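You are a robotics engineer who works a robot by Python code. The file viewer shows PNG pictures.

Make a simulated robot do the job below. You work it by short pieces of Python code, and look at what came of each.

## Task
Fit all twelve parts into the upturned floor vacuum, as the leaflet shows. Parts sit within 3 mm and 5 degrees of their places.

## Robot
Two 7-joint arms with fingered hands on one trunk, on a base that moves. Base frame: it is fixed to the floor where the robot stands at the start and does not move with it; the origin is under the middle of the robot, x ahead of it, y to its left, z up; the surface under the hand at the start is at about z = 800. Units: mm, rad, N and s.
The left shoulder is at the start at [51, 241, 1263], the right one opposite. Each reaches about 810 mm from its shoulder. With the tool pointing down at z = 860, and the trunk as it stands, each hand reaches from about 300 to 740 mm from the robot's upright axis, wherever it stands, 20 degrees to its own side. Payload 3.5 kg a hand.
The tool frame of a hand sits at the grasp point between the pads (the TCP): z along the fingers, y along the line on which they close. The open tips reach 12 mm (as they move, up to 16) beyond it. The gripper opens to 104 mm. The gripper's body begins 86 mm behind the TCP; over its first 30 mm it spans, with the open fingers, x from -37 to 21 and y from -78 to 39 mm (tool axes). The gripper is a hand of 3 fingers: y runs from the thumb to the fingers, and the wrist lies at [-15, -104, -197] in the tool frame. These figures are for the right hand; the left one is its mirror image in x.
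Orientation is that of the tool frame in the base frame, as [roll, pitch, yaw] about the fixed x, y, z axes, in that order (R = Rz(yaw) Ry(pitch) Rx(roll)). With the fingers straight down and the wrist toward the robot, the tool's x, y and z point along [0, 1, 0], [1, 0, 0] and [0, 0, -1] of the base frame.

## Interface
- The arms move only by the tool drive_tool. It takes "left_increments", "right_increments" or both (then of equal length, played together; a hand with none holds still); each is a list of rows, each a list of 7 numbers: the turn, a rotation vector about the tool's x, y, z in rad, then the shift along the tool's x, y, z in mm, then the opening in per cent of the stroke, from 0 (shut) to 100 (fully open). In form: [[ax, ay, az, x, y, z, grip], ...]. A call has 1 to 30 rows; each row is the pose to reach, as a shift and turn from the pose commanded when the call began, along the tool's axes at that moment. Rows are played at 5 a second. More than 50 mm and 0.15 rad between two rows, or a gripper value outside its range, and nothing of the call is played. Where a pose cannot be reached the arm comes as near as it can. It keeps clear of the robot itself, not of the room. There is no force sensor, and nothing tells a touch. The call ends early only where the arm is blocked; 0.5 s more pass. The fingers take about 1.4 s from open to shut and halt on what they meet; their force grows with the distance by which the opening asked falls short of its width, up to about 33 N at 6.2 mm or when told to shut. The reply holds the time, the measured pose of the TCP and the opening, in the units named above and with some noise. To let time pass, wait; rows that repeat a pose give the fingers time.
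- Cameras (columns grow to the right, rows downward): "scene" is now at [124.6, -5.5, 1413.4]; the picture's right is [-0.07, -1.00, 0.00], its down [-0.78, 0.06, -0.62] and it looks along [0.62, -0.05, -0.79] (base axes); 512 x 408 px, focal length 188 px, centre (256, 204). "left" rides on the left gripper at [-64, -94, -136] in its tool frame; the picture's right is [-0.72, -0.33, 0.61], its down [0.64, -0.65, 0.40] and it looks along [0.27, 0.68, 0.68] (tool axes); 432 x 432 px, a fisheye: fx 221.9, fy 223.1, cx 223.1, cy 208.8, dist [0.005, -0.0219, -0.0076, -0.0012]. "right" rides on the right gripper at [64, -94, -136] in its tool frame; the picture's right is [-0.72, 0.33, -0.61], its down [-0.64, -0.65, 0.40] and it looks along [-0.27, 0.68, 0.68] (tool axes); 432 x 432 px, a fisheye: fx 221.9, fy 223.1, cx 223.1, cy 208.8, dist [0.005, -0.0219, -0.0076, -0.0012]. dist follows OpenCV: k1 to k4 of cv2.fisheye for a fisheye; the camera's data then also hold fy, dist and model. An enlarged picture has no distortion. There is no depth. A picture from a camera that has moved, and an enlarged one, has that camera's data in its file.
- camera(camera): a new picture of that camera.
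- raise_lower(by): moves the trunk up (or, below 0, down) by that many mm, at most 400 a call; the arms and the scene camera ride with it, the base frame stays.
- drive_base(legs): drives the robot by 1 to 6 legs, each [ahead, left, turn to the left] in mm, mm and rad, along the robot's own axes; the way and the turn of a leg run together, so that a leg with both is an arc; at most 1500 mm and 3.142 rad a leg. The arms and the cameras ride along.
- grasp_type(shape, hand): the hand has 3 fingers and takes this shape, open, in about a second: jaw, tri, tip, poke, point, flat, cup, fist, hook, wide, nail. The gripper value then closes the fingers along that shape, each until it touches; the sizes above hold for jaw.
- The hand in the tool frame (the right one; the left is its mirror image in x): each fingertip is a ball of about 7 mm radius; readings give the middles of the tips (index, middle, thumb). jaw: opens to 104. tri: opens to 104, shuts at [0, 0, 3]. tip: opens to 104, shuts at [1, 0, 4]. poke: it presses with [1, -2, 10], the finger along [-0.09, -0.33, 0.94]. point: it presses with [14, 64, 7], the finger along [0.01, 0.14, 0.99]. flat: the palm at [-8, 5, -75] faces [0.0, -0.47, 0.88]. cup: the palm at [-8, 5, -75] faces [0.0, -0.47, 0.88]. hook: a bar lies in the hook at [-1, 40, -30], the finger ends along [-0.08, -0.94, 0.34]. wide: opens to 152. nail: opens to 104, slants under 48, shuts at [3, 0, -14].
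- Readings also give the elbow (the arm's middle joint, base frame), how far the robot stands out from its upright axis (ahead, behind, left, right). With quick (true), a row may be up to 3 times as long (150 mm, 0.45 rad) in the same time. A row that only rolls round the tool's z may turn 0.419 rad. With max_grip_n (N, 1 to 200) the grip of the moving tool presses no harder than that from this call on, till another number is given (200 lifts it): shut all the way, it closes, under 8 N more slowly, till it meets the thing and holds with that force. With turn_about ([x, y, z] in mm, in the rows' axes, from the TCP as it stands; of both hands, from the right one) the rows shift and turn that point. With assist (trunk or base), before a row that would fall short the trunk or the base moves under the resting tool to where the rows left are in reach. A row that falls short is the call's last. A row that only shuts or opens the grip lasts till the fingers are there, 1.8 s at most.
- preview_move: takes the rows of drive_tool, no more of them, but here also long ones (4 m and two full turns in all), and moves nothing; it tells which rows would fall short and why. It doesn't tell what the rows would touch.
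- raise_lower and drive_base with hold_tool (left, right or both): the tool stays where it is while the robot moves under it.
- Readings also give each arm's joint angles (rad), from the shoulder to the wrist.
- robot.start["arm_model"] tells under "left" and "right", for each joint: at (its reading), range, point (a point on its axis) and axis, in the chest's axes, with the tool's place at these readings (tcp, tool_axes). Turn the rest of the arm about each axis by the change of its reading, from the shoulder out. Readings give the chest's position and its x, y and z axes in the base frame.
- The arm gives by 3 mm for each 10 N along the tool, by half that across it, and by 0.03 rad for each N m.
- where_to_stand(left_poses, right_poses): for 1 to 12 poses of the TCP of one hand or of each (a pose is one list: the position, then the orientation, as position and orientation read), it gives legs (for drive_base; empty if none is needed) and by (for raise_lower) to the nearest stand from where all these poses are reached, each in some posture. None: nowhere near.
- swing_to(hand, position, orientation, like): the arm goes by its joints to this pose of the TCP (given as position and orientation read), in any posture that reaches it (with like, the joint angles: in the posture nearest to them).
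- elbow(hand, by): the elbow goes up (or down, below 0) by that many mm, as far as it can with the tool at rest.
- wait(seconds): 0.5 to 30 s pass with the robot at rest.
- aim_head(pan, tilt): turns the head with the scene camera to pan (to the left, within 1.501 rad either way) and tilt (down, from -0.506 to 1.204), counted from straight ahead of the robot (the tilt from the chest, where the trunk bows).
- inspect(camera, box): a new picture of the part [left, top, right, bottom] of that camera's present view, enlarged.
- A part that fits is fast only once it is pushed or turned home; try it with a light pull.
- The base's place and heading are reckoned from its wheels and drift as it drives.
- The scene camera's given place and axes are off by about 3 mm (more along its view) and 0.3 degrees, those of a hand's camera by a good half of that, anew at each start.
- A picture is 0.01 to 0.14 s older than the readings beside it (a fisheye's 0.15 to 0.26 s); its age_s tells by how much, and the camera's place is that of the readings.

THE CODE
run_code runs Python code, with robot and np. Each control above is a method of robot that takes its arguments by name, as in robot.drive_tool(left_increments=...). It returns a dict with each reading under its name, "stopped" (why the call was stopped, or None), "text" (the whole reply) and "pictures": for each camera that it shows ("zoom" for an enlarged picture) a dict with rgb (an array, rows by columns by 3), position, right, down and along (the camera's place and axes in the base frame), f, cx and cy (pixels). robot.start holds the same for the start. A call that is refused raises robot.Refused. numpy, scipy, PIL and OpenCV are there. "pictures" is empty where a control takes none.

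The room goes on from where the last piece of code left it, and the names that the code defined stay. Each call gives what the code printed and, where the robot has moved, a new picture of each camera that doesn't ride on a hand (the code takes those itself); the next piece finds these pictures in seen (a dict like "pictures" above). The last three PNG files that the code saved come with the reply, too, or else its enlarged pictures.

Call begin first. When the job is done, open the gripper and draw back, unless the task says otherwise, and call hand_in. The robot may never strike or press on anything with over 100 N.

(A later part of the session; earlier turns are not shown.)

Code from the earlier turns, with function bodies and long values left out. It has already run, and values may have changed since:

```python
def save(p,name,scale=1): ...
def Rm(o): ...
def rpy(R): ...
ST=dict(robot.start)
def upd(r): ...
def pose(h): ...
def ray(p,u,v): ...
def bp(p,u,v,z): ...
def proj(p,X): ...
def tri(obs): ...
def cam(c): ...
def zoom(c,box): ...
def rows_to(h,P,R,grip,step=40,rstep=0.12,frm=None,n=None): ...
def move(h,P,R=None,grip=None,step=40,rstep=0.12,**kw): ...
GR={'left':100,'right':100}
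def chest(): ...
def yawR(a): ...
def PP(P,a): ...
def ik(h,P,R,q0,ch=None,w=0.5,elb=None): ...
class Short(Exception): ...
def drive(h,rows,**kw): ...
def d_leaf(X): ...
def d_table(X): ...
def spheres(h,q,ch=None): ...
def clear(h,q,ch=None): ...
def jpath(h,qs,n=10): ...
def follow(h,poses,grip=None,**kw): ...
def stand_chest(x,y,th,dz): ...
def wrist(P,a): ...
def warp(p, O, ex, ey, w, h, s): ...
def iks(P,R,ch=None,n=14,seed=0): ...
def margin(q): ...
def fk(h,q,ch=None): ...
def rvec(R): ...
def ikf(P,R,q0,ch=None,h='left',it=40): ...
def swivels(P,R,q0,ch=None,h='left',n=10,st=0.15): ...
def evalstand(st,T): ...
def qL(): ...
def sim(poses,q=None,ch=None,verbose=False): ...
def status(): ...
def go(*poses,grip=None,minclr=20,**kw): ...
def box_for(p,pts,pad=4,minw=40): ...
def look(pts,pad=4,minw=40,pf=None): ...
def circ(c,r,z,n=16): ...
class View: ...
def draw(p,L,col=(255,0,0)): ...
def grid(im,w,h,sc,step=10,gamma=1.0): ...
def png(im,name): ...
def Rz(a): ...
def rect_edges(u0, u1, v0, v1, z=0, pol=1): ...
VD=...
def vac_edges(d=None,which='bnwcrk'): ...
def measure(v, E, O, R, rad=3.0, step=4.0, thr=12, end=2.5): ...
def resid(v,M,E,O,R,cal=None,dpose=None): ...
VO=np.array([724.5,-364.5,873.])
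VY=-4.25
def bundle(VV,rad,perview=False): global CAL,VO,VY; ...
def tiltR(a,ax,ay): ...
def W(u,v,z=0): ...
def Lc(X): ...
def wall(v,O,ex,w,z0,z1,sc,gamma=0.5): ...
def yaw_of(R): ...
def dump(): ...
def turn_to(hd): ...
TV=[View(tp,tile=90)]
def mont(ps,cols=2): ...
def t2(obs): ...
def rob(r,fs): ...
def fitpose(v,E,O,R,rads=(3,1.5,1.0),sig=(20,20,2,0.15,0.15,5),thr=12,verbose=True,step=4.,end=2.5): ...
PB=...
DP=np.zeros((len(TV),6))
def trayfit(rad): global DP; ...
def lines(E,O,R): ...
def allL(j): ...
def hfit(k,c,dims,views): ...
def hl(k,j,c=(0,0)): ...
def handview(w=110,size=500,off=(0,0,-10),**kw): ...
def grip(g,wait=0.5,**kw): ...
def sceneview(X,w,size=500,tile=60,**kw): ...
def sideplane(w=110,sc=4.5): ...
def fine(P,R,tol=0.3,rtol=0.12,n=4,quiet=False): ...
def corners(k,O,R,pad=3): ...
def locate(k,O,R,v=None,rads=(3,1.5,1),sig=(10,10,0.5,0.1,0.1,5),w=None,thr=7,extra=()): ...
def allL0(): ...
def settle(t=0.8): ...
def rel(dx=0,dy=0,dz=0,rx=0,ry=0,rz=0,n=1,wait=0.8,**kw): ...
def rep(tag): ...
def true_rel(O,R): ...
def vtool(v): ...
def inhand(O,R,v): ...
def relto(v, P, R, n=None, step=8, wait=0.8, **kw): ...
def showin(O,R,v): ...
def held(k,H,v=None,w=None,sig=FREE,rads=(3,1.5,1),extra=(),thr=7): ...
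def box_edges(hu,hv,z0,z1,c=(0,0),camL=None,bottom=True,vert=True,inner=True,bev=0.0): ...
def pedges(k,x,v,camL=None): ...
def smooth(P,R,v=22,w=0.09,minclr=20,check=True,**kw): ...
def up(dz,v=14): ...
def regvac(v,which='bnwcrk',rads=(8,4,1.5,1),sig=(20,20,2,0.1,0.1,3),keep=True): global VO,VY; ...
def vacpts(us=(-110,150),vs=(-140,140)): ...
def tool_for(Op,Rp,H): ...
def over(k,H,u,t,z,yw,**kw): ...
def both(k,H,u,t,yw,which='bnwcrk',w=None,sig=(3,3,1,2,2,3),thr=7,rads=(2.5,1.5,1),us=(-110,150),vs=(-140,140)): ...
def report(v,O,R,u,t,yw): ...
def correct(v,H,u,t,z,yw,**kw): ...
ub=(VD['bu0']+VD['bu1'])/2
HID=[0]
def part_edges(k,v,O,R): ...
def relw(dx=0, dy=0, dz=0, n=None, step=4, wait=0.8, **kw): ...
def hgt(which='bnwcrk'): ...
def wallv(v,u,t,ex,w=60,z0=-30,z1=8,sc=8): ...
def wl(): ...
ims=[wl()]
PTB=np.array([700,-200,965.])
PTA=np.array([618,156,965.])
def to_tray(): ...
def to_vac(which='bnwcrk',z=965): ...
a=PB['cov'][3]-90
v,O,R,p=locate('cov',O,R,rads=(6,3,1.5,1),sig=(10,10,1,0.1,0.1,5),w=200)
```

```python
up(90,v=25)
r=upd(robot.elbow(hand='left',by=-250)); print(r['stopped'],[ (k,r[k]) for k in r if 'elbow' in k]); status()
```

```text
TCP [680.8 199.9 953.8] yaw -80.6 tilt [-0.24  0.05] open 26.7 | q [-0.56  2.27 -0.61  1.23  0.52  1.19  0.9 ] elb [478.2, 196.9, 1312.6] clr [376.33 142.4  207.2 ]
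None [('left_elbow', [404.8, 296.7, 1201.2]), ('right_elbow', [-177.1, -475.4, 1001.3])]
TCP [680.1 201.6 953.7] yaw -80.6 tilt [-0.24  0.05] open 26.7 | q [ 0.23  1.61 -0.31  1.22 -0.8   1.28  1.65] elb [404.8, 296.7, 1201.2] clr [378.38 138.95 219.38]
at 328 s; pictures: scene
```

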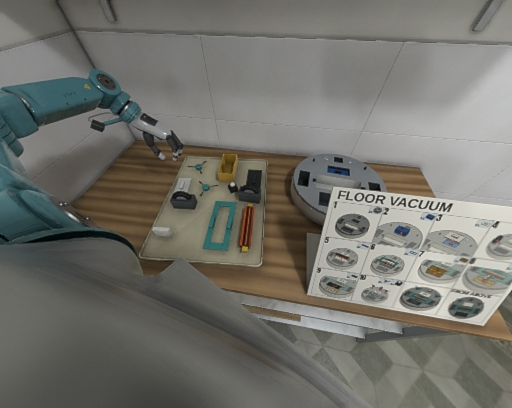

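```python
def swing(P,a,like,play=True):
    R=yawR(a) if np.isscalar(a) else a
    q1,e=ikf(np.array(P,float),R,like); path=jpath('left',[qL(),q1],16)
    cl=np.array([clear('left',q) for q in path]); tcp=np.array([fk('left',q)[0] for q in path])
    ymax=max(spheres('left',q)[:,1].max() for q in path)
    print('q1',q1,round(e,1),'clr',cl.min(0),'tcp min',tcp.min(0),'max',tcp.max(0),'ymax',round(ymax))
    if play and e<1 and cl[:,0].min()>40 and cl[:,1].min()>110 and cl[:,2].min()>30 and ymax<470:
        r=upd(robot.swing_to(hand='left',position=[float(x) for x in P],orientation=[float(x) for x in rpy(R)],like=[float(x) for x in q1])); print(r['stopped']); status()
QA=[-0.2,0.9,0.7,2.1,1.07,-1.42,0.23]
swing((618,156,1000),-15,QA)
```

```text
q1 [-0.3   0.92  0.95  2.21  1.1  -1.59  0.21] 0.1 clr [378.38 144.16  57.85] tcp min [617.99  63.06 969.58] max [ 851.79  159.3  1135.66] ymax 298
None
TCP [ 618.5  156.9 1000. ] yaw -15.0 tilt [ 0.27 -0.25] open 26.8 | q [-0.29  0.91  0.95  2.2   1.1  -1.6   0.21] elb [311.4, 287.5, 1034.1] clr [379.12 177.5  261.03]
at 332 s; pictures: scene
```

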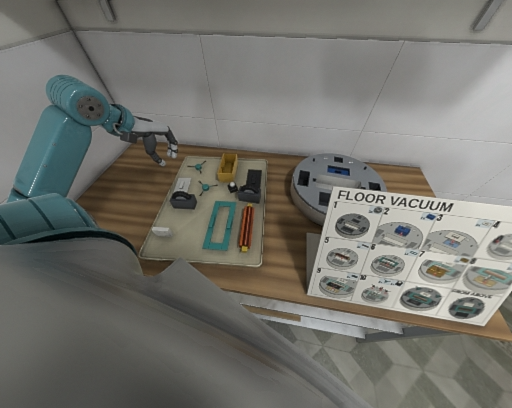

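```python
def pick_pose(O,R,dyaw,h,x=2.5,y=0.5,tilt=0):
    Rt=tiltR(yaw_of(R)+dyaw,tilt,0); return O-Rt@np.array([x,y,h]),Rt
grip(20)
smooth(O+[0,0,110],yaw_of(R)-90,v=30,w=0.1); smooth(*pick_pose(O,R,-90,26,tilt=-3)); settle()
v,O,R,p=locate('cov',O,R,rads=(6,3,1.5,1),sig=(10,10,2,0.1,0.1,5),w=130); showin(O,R,v); png(p,'a.png')
```

```text
grip 20 open 20.5 [[-5.6, 16.6, 3.7], [11.4, 16.8, 4.1], [-0.1, -17.4, 3.4]]
TCP [678.9 199.  921.6] yaw -80.95 tilt [-0.54  0.12] open 20.5 | q [ 0.19  1.2   0.26  1.21  1.75 -1.6  -1.35] elb [401.3, 279.1, 1091.4] clr [379.12 108.38 219.82]
TCP [680.7 199.4 839.3] yaw -81.01 tilt [ 0.58 -2.96] open 20.5 | q [ 0.23  1.07  0.19  1.04  1.69 -1.52 -1.55] elb [404.3, 259.1, 1052.9] clr [379.05  22.62 222.72]
fit d [0.91 1.49 0.18] rot [ 0.03 -0.03  0.03] n 92 inl 85 med 0.035
cov at [682.43 199.58 813.05] yaw 9.1 tilt [-0.04 -0.06]
in hand [ 1.26 -0.39 27.67] z-axis [0.22 2.92] x-axis yaw -0.07
at 340 s; pictures: scene, a.png
```

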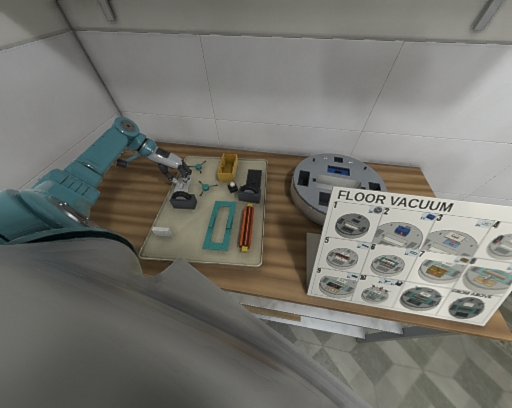

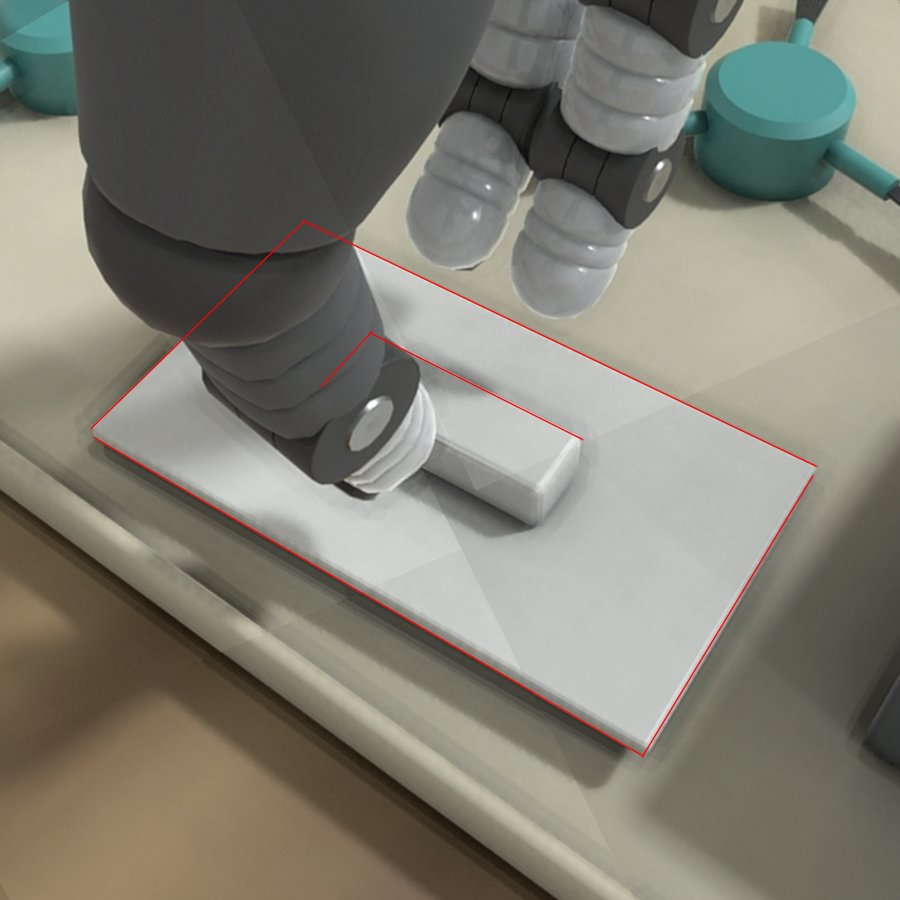

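```python
relto(v,*pick_pose(O,R,-90,10.3,x=2.0,y=1.3,tilt=-3),step=4)
v,O,R,p=locate('cov',O,R,sig=(3,3,2,0.5,0.5,3),w=130); H=showin(O,R,v); print(ST['left_fingertips'])
grip(0,max_grip_n=9,wait=1)
v,O,R,p,H=held('cov',H,w=120); png(p,'a.png')
rel(dz=-10,n=5)
v,O,R,p,H=held('cov',H,w=120); png(p,'b.png')
```

```text
rel [-0.69 -1.71 17.37] [-0.14 -0.26 -0.07]
fit d [-0.44  1.16  1.75] rot [-0.83 -0.04  0.06] n 82 inl 66 med 0.07
cov at [681.99 200.74 814.8 ] yaw 9.15 tilt [-0.08  0.77]
in hand [ 0.32  0.7  11.11] z-axis [0.38 1.91] x-axis yaw -0.05
[[-5.6, 16.6, 3.7], [11.4, 16.8, 4.1], [-0.1, -17.4, 3.4]]
grip 0 open 5.8 [[-5.9, 12.9, 3.5], [10.6, 13.3, 4.0], [0.5, -11.1, 3.0]]
fit d [ 0.94 -2.42 -2.41] rot [ 0.68 -0.87  0.57] n 87 inl 72 med 0.07
cov at [683.08 198.13 812.64] yaw 9.7 tilt [-0.98  0.16]
in hand [ 0.86  3.12 13.64] z-axis [-0.59  2.45] x-axis yaw -0.57
5.8 [[-5.9, 12.9, 3.5], [10.6, 13.3, 4.0], [0.5, -11.1, 3.0]]
fit d [ 0.27  0.19 -0.4 ] rot [ 0.21 -0.88 -0.86] n 87 inl 75 med 0.062
cov at [681.66 196.24 818.94] yaw 8.67 tilt [-1.65  0.14]
in hand [ 1.15  2.95 14.04] z-axis [-1.48  2.5 ] x-axis yaw 0.34
5.7 [[-5.9, 12.9, 3.5], [10.6, 13.3, 4.0], [0.5, -11.1, 3.0]]
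at 347 s; pictures: scene, a.png, b.png
```

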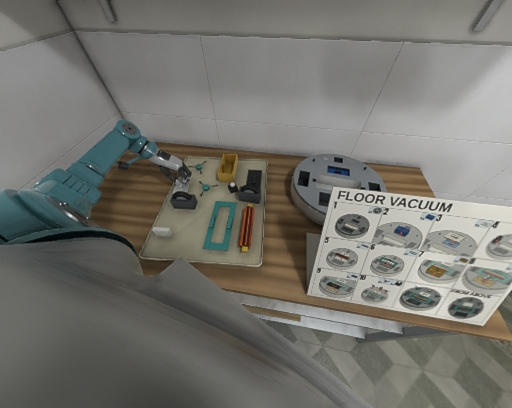

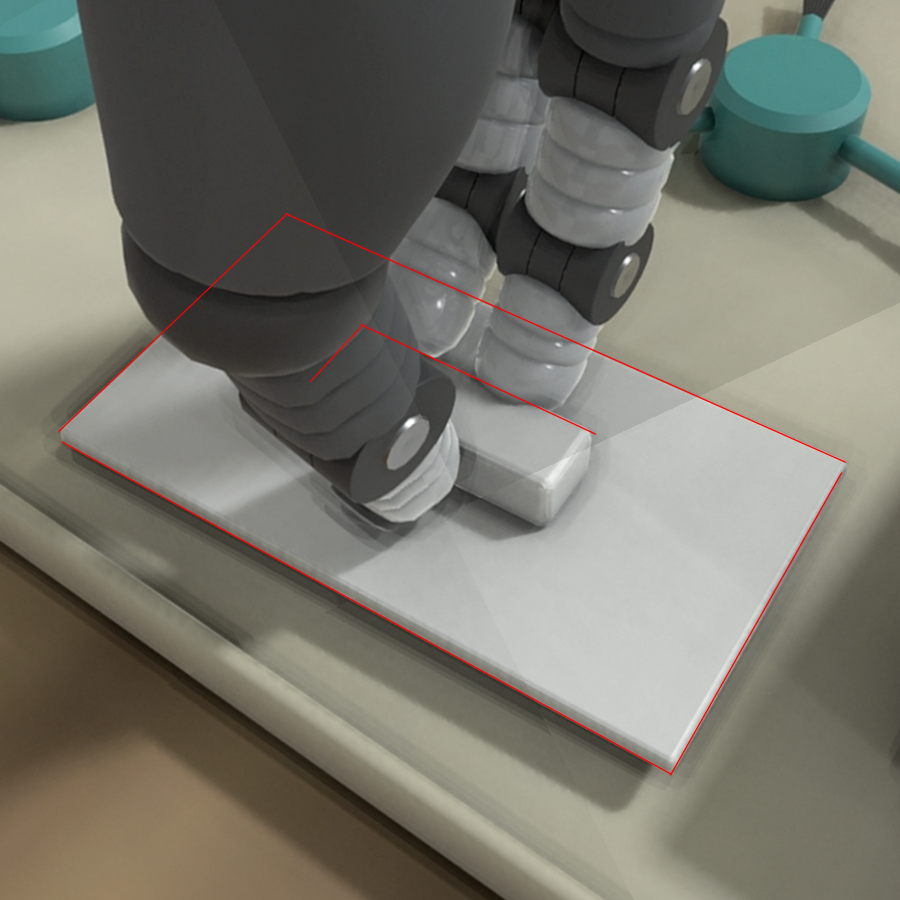

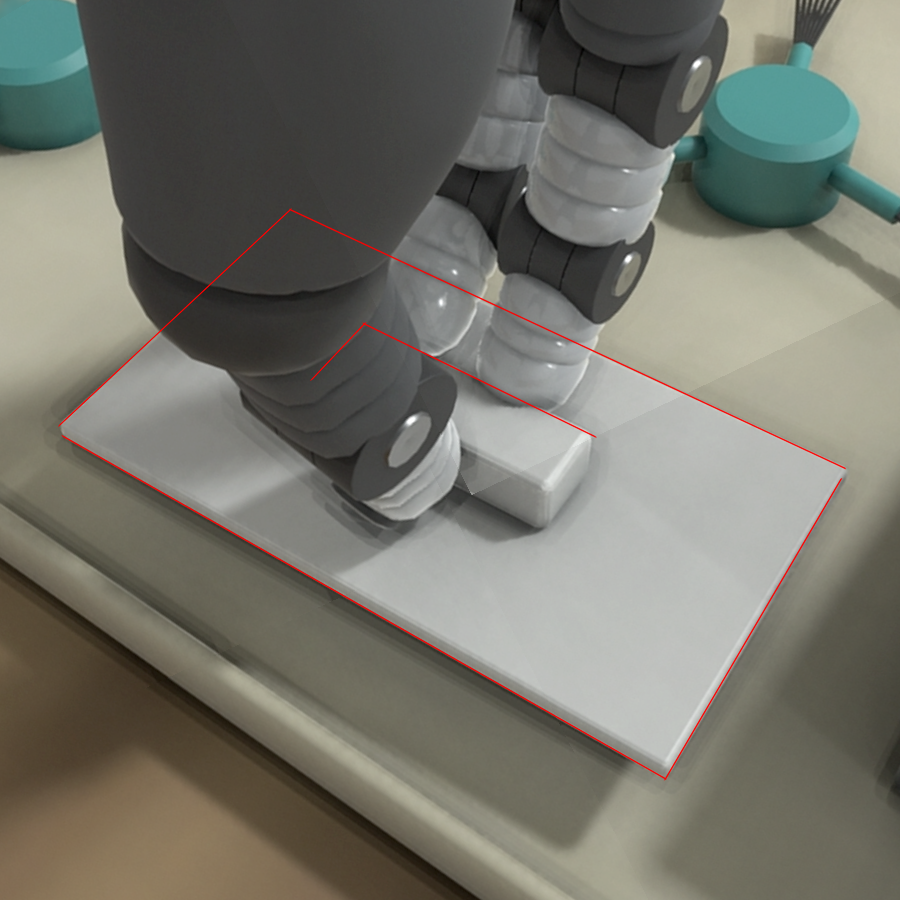

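```python
def shake(ys=6,zs=8): drive('left',[[0,0,0,0,y,z,GR['left']] for y,z in((ys,0),(0,0),(ys,0),(0,0),(0,-zs),(0,0),(0,-zs),(0,0))]); settle(4)
shake()
v,O,R,p,H=held('cov',H,w=120,thr=5); png(p,'a.png')
png(v.persp(O+R@[-45,25,0],30,600,gamma=1.3),'b.png')
```

```text
fit d [-0.52  0.24  0.37] rot [ 0.53 -0.6   1.18] n 87 inl 76 med 0.07
cov at [680.93 196.79 818.99] yaw 9.83 tilt [-2.23 -0.43]
in hand [ 0.68  2.65 13.65] z-axis [-2.15  2.97] x-axis yaw -0.79
5.8 [[-5.9, 12.9, 3.5], [10.8, 12.8, 2.8], [-1.5, -10.1, 3.4]]
at 352 s; pictures: scene, a.png, b.png
```

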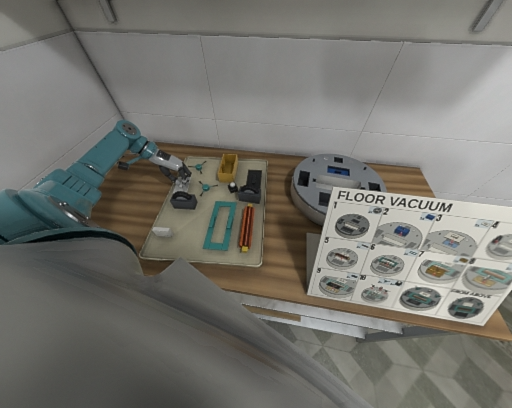

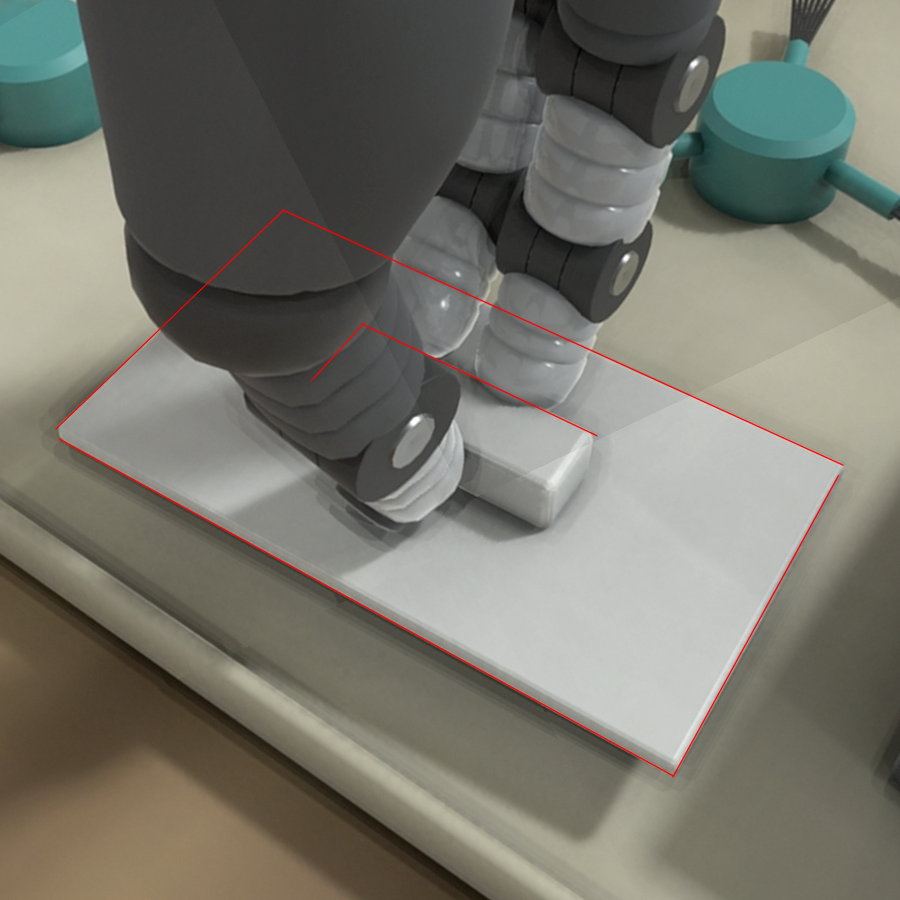

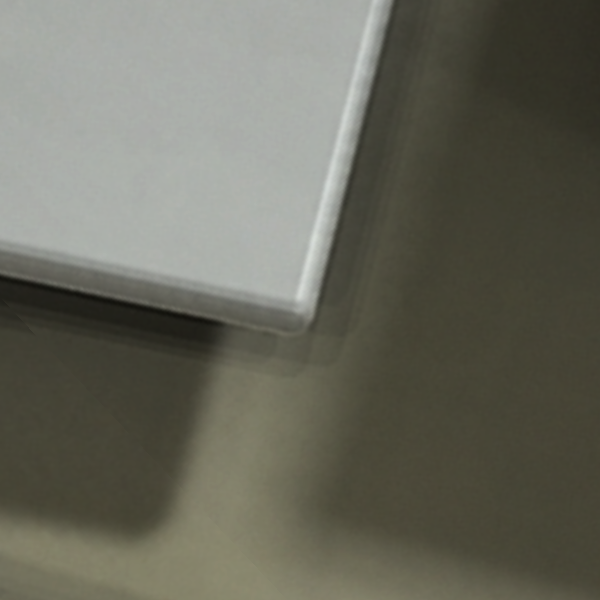

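```python
up(110)
v=to_vac(which='nwcrk')
v,O,R,p,H=held('cov',H,w=120,thr=5)
over('cov',H,ub,0,50,90); over('cov',H,ub,0,14,90,v=10); settle()
v,p,H,e=both('cov',H,ub,0,90,which='nwcrk',w=140,thr=5); png(p,'a.png')
```

```text
TCP [679.7 200.1 943.8] yaw -81.01 tilt [ 0.57 -2.84] open 5.8 | q [ 0.17  1.21  0.32  1.2   1.79 -1.63 -1.36] elb [400.3, 284.0, 1096.8] clr [379.88 127.14 222.81]
TCP [618.3 156.3 965.9] yaw -15.11 tilt [ 0.1 -0.2] open 5.6 | q [-0.35  0.86  0.9   2.19  1.04 -1.49  0.18] elb [293.3, 283.3, 1021.7] clr [378.79 149.41 261.91]
base [89.3, -149.0, -1.034] None
TCP [ 698.7 -193.6  964.4] yaw -48.63 tilt [-0.11 -0.05] open 6.6 | q [-0.34  0.86  0.9   2.2   1.04 -1.49  0.19] elb [502.6, 93.0, 1023.9] clr [122.61 150.74 197.18]
fit d [-0.86  4.44 -0.27] rot [ 0.02 -0.01  0.21] n 297 inl 290 med 0.058
vac [ 724.39 -371.64  873.71] -5.42
fit d [-0.67  0.95  0.28] rot [ 1.1   2.07 -1.05] n 84 inl 67 med 0.032
cov at [ 700.63 -194.08  951.45] yaw 41.06 tilt [ 2.52 -4.58]
in hand [ 0.8   1.49 13.37] z-axis [-1.4   5.12] x-axis yaw 0.32
6.3 [[-7.0, 11.3, 3.4], [10.4, 11.6, 2.5], [-0.1, -10.8, 2.8]]
TCP [ 796.2 -379.2  938.4] yaw -5.28 tilt [ 4.71 -2.17] open 6.3 | q [ 0.73  0.81 -0.29  1.63  0.26 -1.63  1.05] elb [581.6, -102.0, 1031.5] clr [ 87.2  118.54  81.72]
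TCP [ 793.5 -379.   899.8] yaw -4.82 tilt [ 5.3  -1.49] open 6.3 | q [ 0.67  0.8  -0.33  1.6   0.23 -1.55  1.11] elb [576.4, -96.7, 1017.5] clr [80.42 81.09 84.16]
fit d [ 1.24 -1.85 -0.03] rot [-0.04  0.05 -0.03] n 287 inl 285 med 0.033
vac [ 725.63 -373.49  873.95] -5.46
fit d [-0.12  0.09 -0.45] rot [0.54 1.7  0.03] n 87 inl 75 med 0.019
cov at [ 796.4  -379.28  887.61] yaw 84.83 tilt [ 1.51 -0.78]
in hand [ 0.89  1.32 13.8 ] z-axis [-1.78  6.85] x-axis yaw 0.34
6.3 [[-7.0, 11.3, 3.4], [10.4, 11.6, 2.5], [-0.1, -10.8, 2.8]]
>>> part offset (u,v) and top height [-2.31  0.96 13.71] rot [0.68 1.53 0.3 ]
at 369 s; pictures: scene, a.png
```

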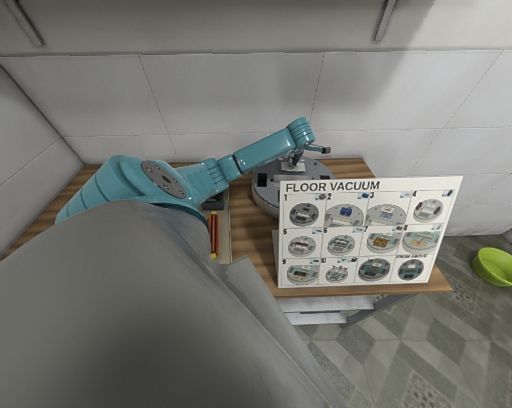

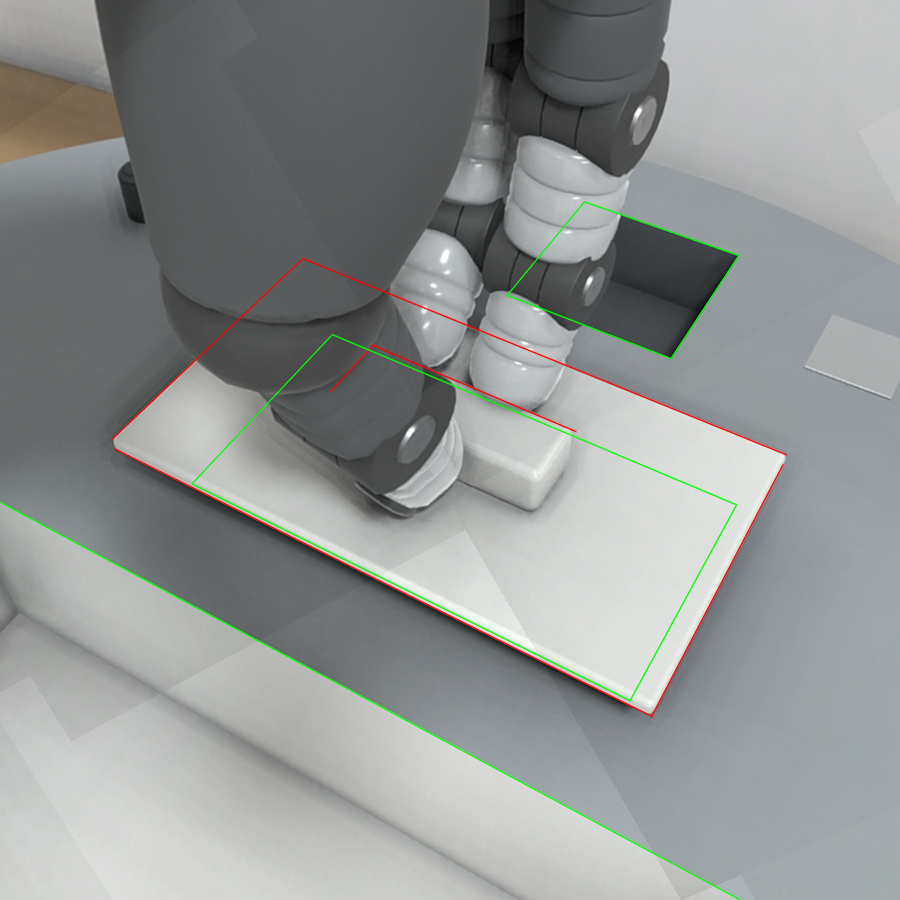

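```python
correct(v,H,ub,0,10,90,wait=0.6)
v,p,H,e=both('cov',H,ub,0,90,which='nwcrk',w=140,thr=5,us=(-60,150)); png(p,'a.png')
```

```text
rel [-0.73  1.58  3.96] [-1.52 -0.72  0.26]
fit d [ 1.18 -0.12 -0.02] rot [-0.05 -0.02  0.  ] n 285 inl 281 med 0.033
vac [ 726.8  -373.61  873.97] -5.45
fit d [-0.   -0.01  0.05] rot [ 0.02  0.04 -0.02] n 84 inl 74 med 0.017
cov at [ 799.9  -380.04  883.51] yaw 84.32 tilt [0.26 0.03]
in hand [ 0.88  1.32 13.75] z-axis [-1.8  6.9] x-axis yaw 0.35
6.3 [[-7.0, 11.3, 3.4], [10.4, 11.6, 2.5], [-0.1, -10.8, 2.8]]
>>> part offset (u,v) and top height [0.07 0.55 9.52] rot [-0.01  0.28 -0.23]
at 370 s; pictures: scene, a.png
```

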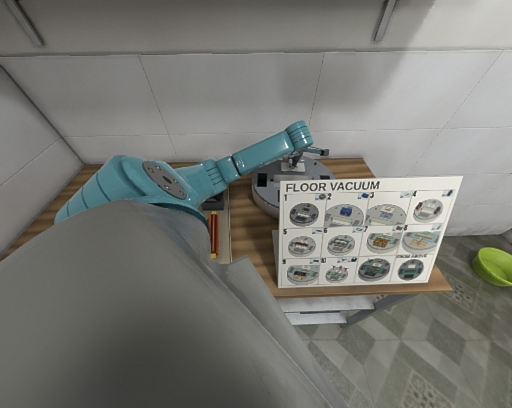

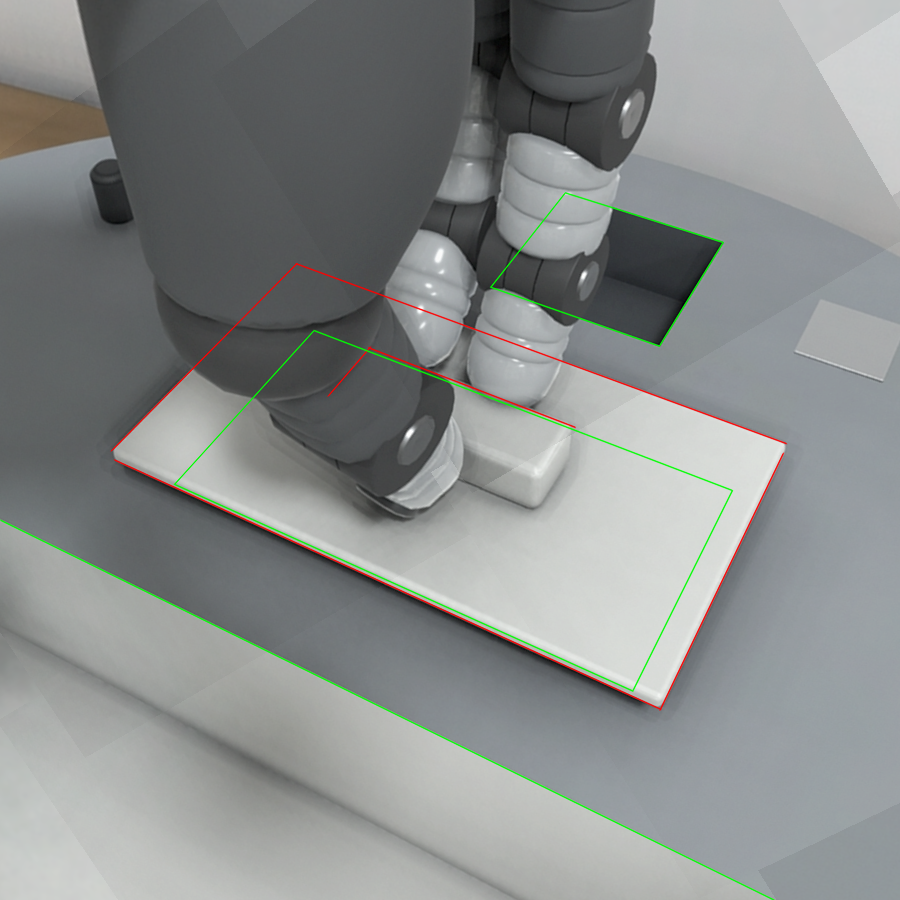

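```python
relw(dx=0.4,dy=-0.2,dz=-5,step=1.5,wait=0.6)
v,p,H,e=both('cov',H,ub,0,90,which='nwcrk',w=140,thr=5,us=(-60,150)); png(p,'a.png'); print(v.vac[1].T@(vtool(v)[0]-v.vac[0]))
```

```text
fit d [-1.69 -0.69 -0.72] rot [-0.02 -0.01  0.01] n 279 inl 278 med 0.03
vac [ 725.11 -374.31  873.26] -5.45
fit d [ 0.09  0.02 -0.08] rot [0.02 0.09 0.01] n 84 inl 74 med 0.015
cov at [ 798.37 -380.8   877.86] yaw 84.34 tilt [ 0.36 -0.03]
in hand [ 0.91  1.4  13.84] z-axis [-1.81  6.99] x-axis yaw 0.35
6.3 [[-7.0, 11.3, 3.4], [10.4, 11.6, 2.5], [-0.1, -10.8, 2.8]]
>>> part offset (u,v) and top height [0.24 0.48 4.59] rot [ 0.02  0.37 -0.21]
[70.55  0.   18.19]
at 372 s; pictures: scene, a.png
```

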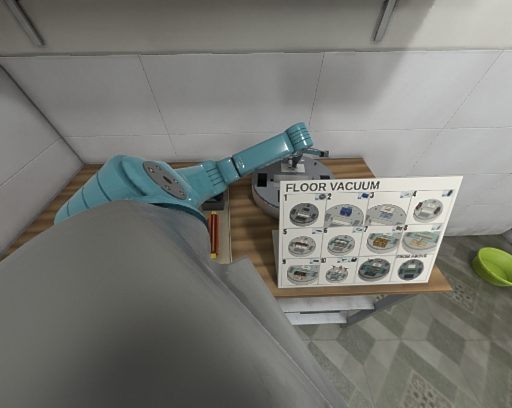

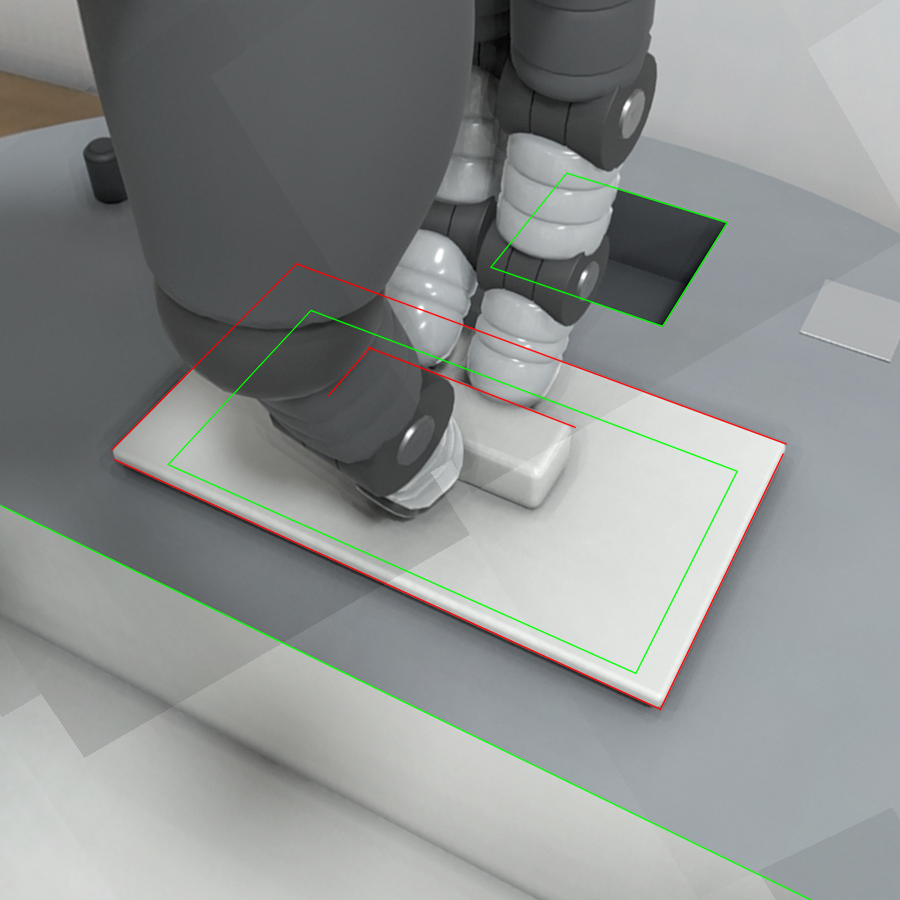

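```python
def chk(k,H,u,t,yw,which,w=140,thr=5,**kw):
    v,p,H,e=both(k,H,u,t,yw,which=which,w=w,thr=thr,**kw); print('   TCP in vac',v.vac[1].T@(vtool(v)[0]-v.vac[0])); return v,p,H
relw(dz=-3.5,step=1.5); v,p,H=chk('cov',H,ub,0,90,'nwcrk',us=(-60,150))
relw(dz=-8,step=2); v,p,H=chk('cov',H,ub,0,90,'nwcrk',us=(-60,150)); png(p,'a.png')
relw(dz=8,step=3); v,p,H=chk('cov',H,ub,0,90,'nwcrk',us=(-60,150))
relw(dz=3.5,step=1.5); v,p,H=chk('cov',H,ub,0,90,'nwcrk',us=(-60,150)); png(p,'b.png')
```

```text
fit d [ 0.47  1.06 -0.67] rot [-0.05 -0.08 -0.  ] n 277 inl 277 med 0.036
vac [ 725.59 -373.25  873.32] -5.45
fit d [ 1.05  0.05 -0.46] rot [0.63 0.47 0.1 ] n 87 inl 64 med 0.041
cov at [ 800.07 -379.87  874.97] yaw 84.43 tilt [ 0.72 -0.62]
in hand [ 1.07  2.38 14.41] z-axis [-2.39  7.51] x-axis yaw 0.32
6.4 [[-7.0, 11.3, 3.4], [10.4, 11.6, 2.5], [-0.1, -10.8, 2.8]]
>>> part offset (u,v) and top height [1.47 0.48 1.54] rot [ 0.59  0.86 -0.12]
   TCP in vac [70.73 -0.15 15.61]
fit d [ 0.1   0.17 -0.37] rot [0.01 0.03 0.06] n 278 inl 278 med 0.034
vac [ 725.68 -373.08  873.61] -5.38
fit d [-0.6   0.33  0.53] rot [ 0.2  -0.49 -0.07] n 87 inl 69 med 0.062
cov at [ 799.64 -379.78  875.55] yaw 84.44 tilt [ 0.21 -0.49]
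in hand [ 1.32  1.82 13.8 ] z-axis [-2.63  7.03] x-axis yaw 0.42
6.9 [[-7.0, 11.3, 3.4], [10.4, 11.6, 2.5], [-0.1, -10.8, 2.8]]
>>> part offset (u,v) and top height [0.95 0.27 1.99] rot [ 0.46  0.23 -0.17]
   TCP in vac [70.8  -0.54 15.52]
fit d [-0.18  0.06 -0.91] rot [ 0.01  0.09 -0.02] n 276 inl 276 med 0.033
vac [ 725.51 -373.01  873.08] -5.4
fit d [-0.01 -0.25 -0.16] rot [-0.41  0.04  0.02] n 86 inl 70 med 0.044
cov at [ 799.41 -379.73  875.  ] yaw 84.44 tilt [ 0.39 -0.42]
in hand [ 1.08  1.82 13.98] z-axis [-2.22  7.03] x-axis yaw 0.35
7.0 [[-7.0, 11.3, 3.4], [10.4, 11.6, 2.5], [-0.1, -10.8, 2.8]]
>>> part offset (u,v) and top height [0.9  0.27 2.03] rot [ 0.39  0.34 -0.16]
   TCP in vac [70.76 -0.36 15.73]
fit d [ 0.14 -0.12 -0.98] rot [-0.04  0.07 -0.05] n 282 inl 282 med 0.035
vac [ 725.65 -373.14  873.  ] -5.45
fit d [-1.59 -0.11 -0.77] rot [ 0.2   1.97 -0.  ] n 80 inl 57 med 0.044
cov at [ 797.08 -380.    878.48] yaw 84.35 tilt [ 2.37 -0.58]
in hand [ 0.84  0.17 14.57] z-axis [-2.23  9.  ] x-axis yaw 0.36
2.5 [[-6.4, 7.1, 3.3], [10.6, 10.5, 2.5], [-0.1, -3.7, 2.0]]
>>> part offset (u,v) and top height [-1.56 -0.05  5.56] rot [ 0.39  2.35 -0.19]
   TCP in vac [69.88 -0.42 20.03]
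at 379 s; pictures: scene, a.png, b.png
```

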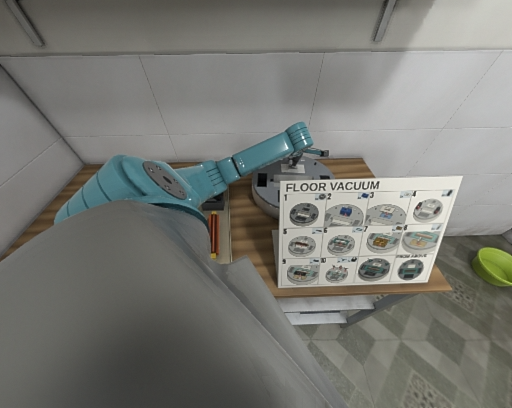

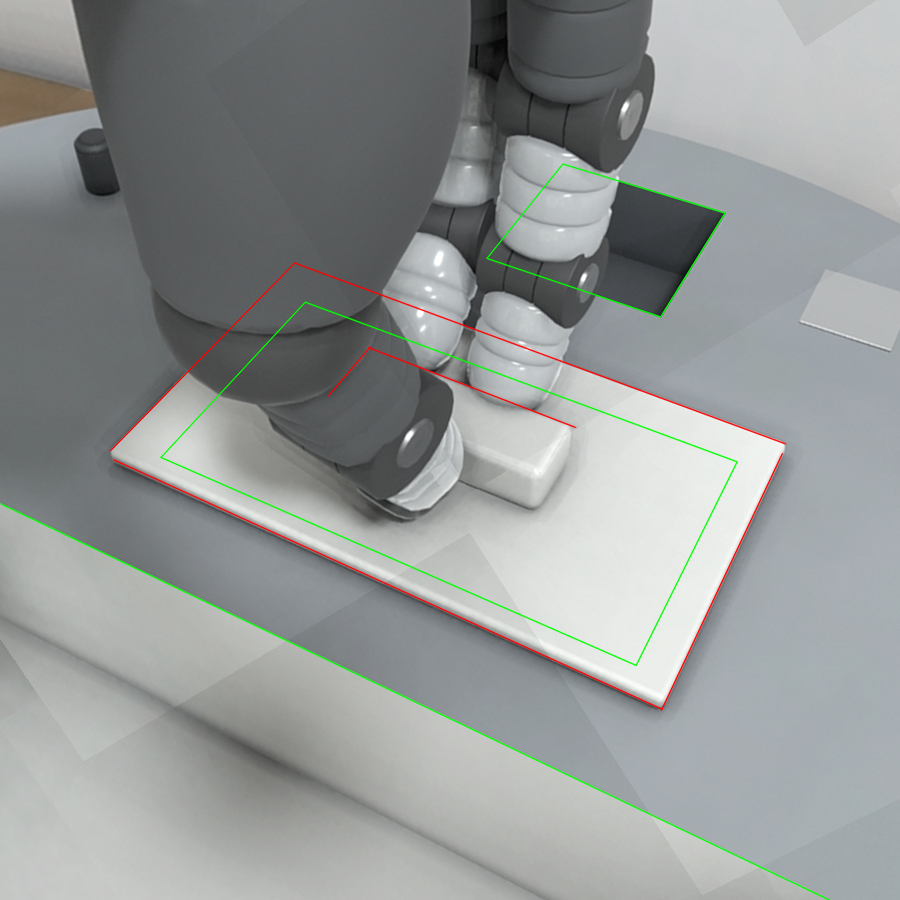

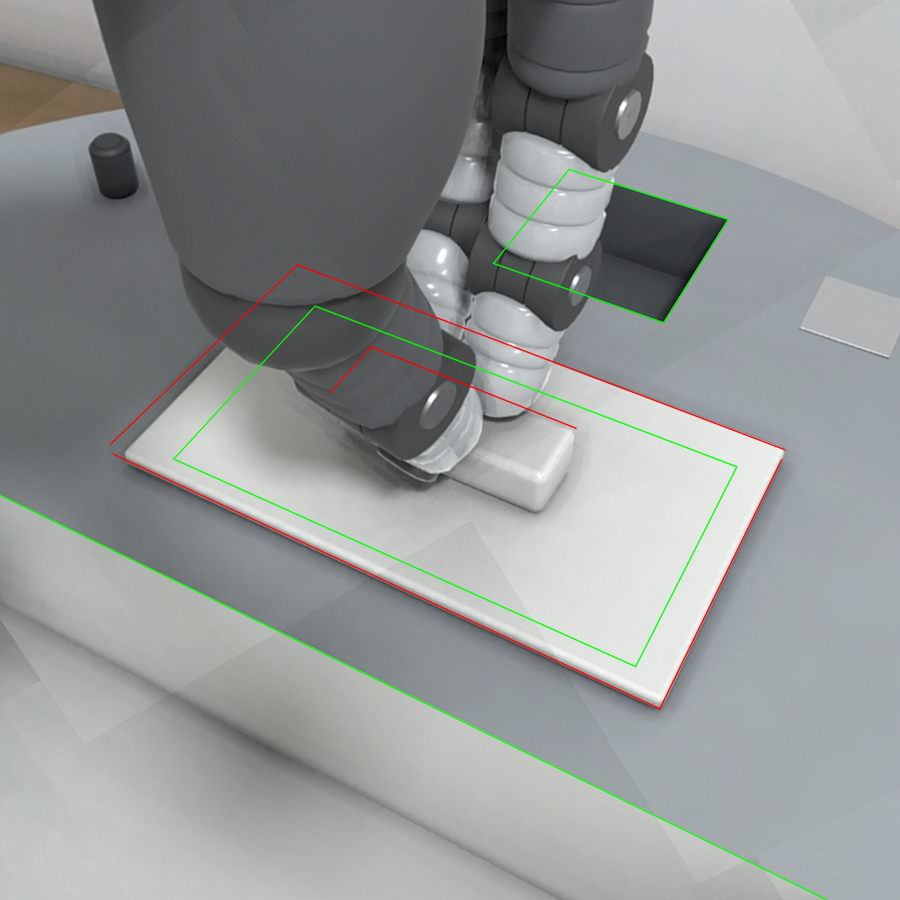

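```python
def seated(k,u,t,z,yw,which,w=None,sig=(3,3,2,1,1,3),thr=6,us=(-110,150),vs=(-140,140)):
    v=View(); v.add(corners(k,W(u,t,z),Rz(VY+yw)),90); v.add(vacpts(us,vs),125)
    Ov,Rv=regvac(v,which,rads=(4,1.5,1))
    v,O,R,pic=locate(k,Ov+Rv@[u,t,z],Rv@Rz(yw),v=v,sig=sig,w=w,thr=thr,rads=(2,1.2,1),extra=[(lines(vac_edges(),Ov,Rv),(0,255,0))]); report(v,O,R,u,t,yw); return v,pic
relw(dz=6); grip(45); up(50); settle()
v,p=seated('cov',ub,0,2.45,90,'nwcrk',w=150); png(p,'a.png')
# tyre size from the tray views
O=np.array(PB['wh2'][:3]);R=Rz(PB['wh2'][3])
ims=[wall(TV[j],O-DP[j,:3]+R@[-7.5,0,0],-R[:,1],90,-10,35,8,gamma=0.5) for j in(2,)]
O=np.array(PB['wh1'][:3]);R=Rz(PB['wh1'][3])
ims+=[grid(TV[j].ortho(O-DP[j,:3]+[0,0,z],PB['wh1'][3],90,45,8),90,45,8,gamma=0.5) for j,z in((0,0),(0,20))]
png(np.vstack(ims),'b.png')
```

```text
grip 45 open 46.1 [[-6.2, 30.2, 3.4], [10.7, 30.5, 4.2], [-0.2, -31.6, 3.4]]
TCP [ 796.8 -378.8  947.5] yaw -5.34 tilt [ 6.46 -2.4 ] open 46.2 | q [ 0.73  0.82 -0.29  1.66  0.25 -1.64  1.06] elb [584.5, -99.6, 1033.3] clr [ 86.66 127.55  81.49]
fit d [ 0.75 -0.1  -0.26] rot [-0.03 -0.01  0.06] n 306 inl 305 med 0.034
vac [ 726.4  -373.24  873.72] -5.4
fit d [ 0.79  0.16 -0.66] rot [ 0.27  1.01 -0.2 ] n 95 inl 80 med 0.028
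cov at [ 800.17 -379.98  875.53] yaw 84.4 tilt [ 0.99 -0.24]
>>> part offset (u,v) and top height [0.77 0.23 1.79] rot [ 0.18  1.03 -0.2 ]
at 385 s; pictures: scene, a.png, b.png
```

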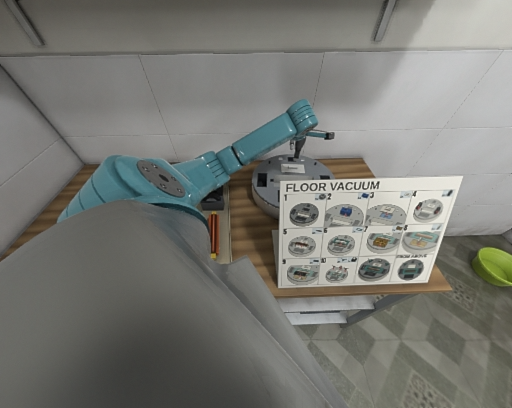

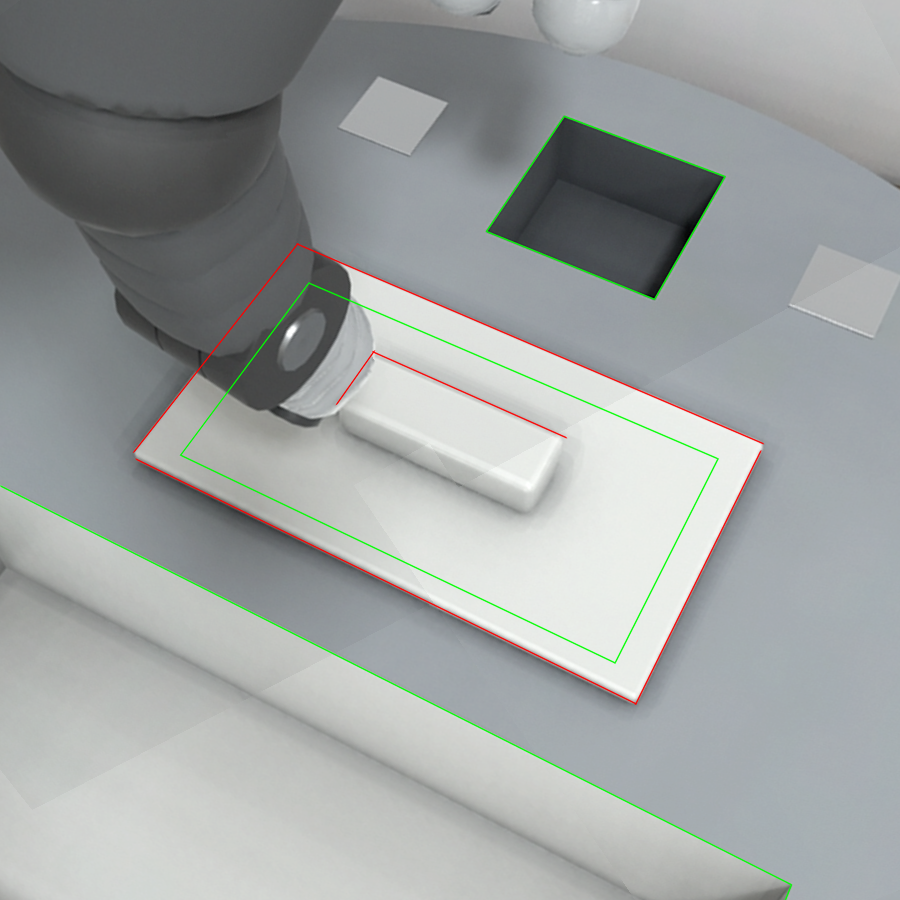

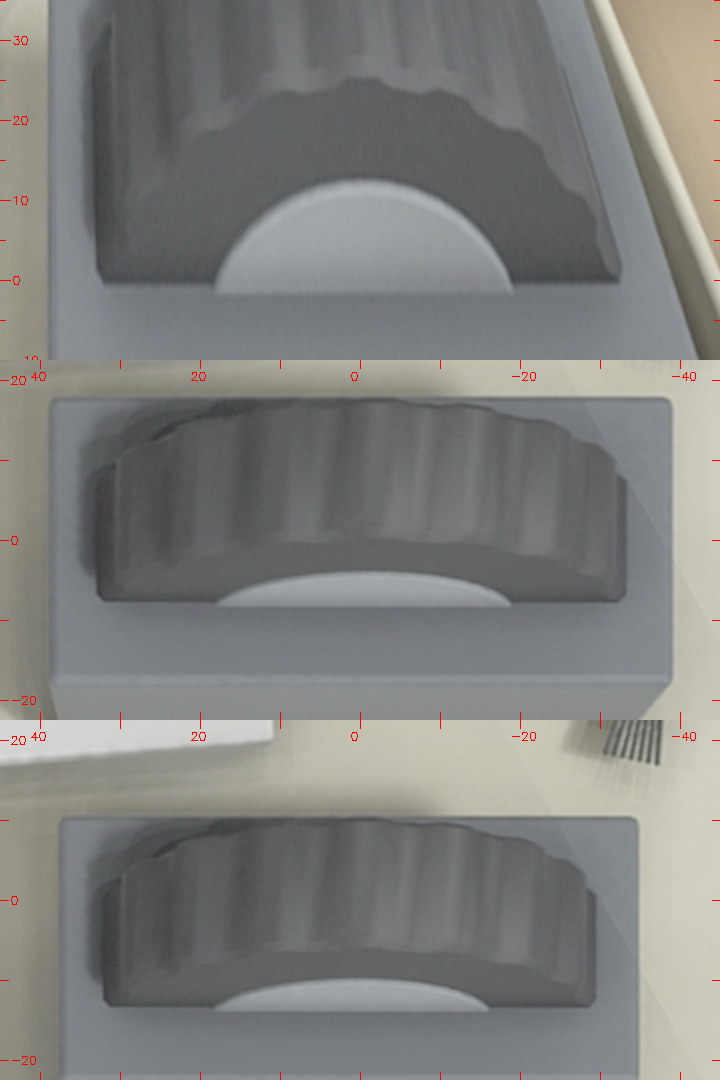

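```python
def to_tray():
    p,R=pose('left')
    if p[2]<945: up(960-p[2],v=25)
    smooth(PTB,-50,v=25,w=0.09); turn_to(-25); upd(robot.aim_head(pan=0.6,tilt=0.9))
    q=qL()
    if q[1]>1.45 or q[5]>-0.6: swing((618,156,1000),-15,QA)
def approach(k,dyaw,h,g,w=None,hi=120,**kw):
    O=np.array(PB[k][:3]);R=Rz(PB[k][3]); grip(g)
    smooth([O[0],O[1],max(O[2]+hi,930)],PB[k][3]+dyaw,v=30,w=0.1); smooth(*pick_pose(O,R,dyaw,h,**kw)); settle()
    v,O,R,p=locate(k,O,R,rads=(6,3,1.5,1),sig=(10,10,1.5,0.1,0.1,5),w=w); showin(O,R,v); return v,O,R,p
to_tray()
v,O,R,p=approach('wh2',0,50,32,w=170); png(p,'a.png')
```

```text
TCP [ 698.9 -202.3  964.8] yaw -49.66 tilt [-0.03 -0.22] open 46.2 | q [-0.38  0.9   0.89  2.2   1.05 -1.45  0.21] elb [507.0, 100.1, 1033.8] clr [118.64 150.22 198.87]
base [88.1, -145.7, -0.446] None
TCP [622.7 146.5 964.7] yaw -15.8 tilt [ 0.13 -0.1 ] open 46.2 | q [-0.38  0.9   0.89  2.2   1.05 -1.45  0.21] elb [295.6, 288.3, 1035.6] clr [374.35 151.42 255.58]
grip 32 open 34.7 [[-5.6, 23.1, 4.1], [11.0, 23.4, 4.2], [0.8, -25.4, 2.8]]
TCP [665.8 -72.2 969.5] yaw -2.51 tilt [0.15 0.11] open 34.7 | q [ 0.74  0.89 -0.47  2.17  0.59 -1.79  1.04] elb [469.6, 182.6, 1045.4] clr [144.71 155.08 210.59]
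TCP [665.6 -73.  899.3] yaw -2.05 tilt [ 0.14 -0.18] open 34.7 | q [ 0.58  0.89 -0.52  2.11  0.45 -1.61  1.08] elb [448.0, 190.5, 1021.1] clr [139.75  84.3  210.9 ]
fit d [ 1.52 -0.48  0.39] rot [-0.01  0.01 -0.07] n 75 inl 75 med 0.022
wh2 at [667.36 -71.93 849.09] yaw -2.33 tilt [0.01 0.01]
in hand [ 1.43 -0.08 51.2 ] z-axis [-0.16  0.26] x-axis yaw 90.24
at 398 s; pictures: scene, a.png
```

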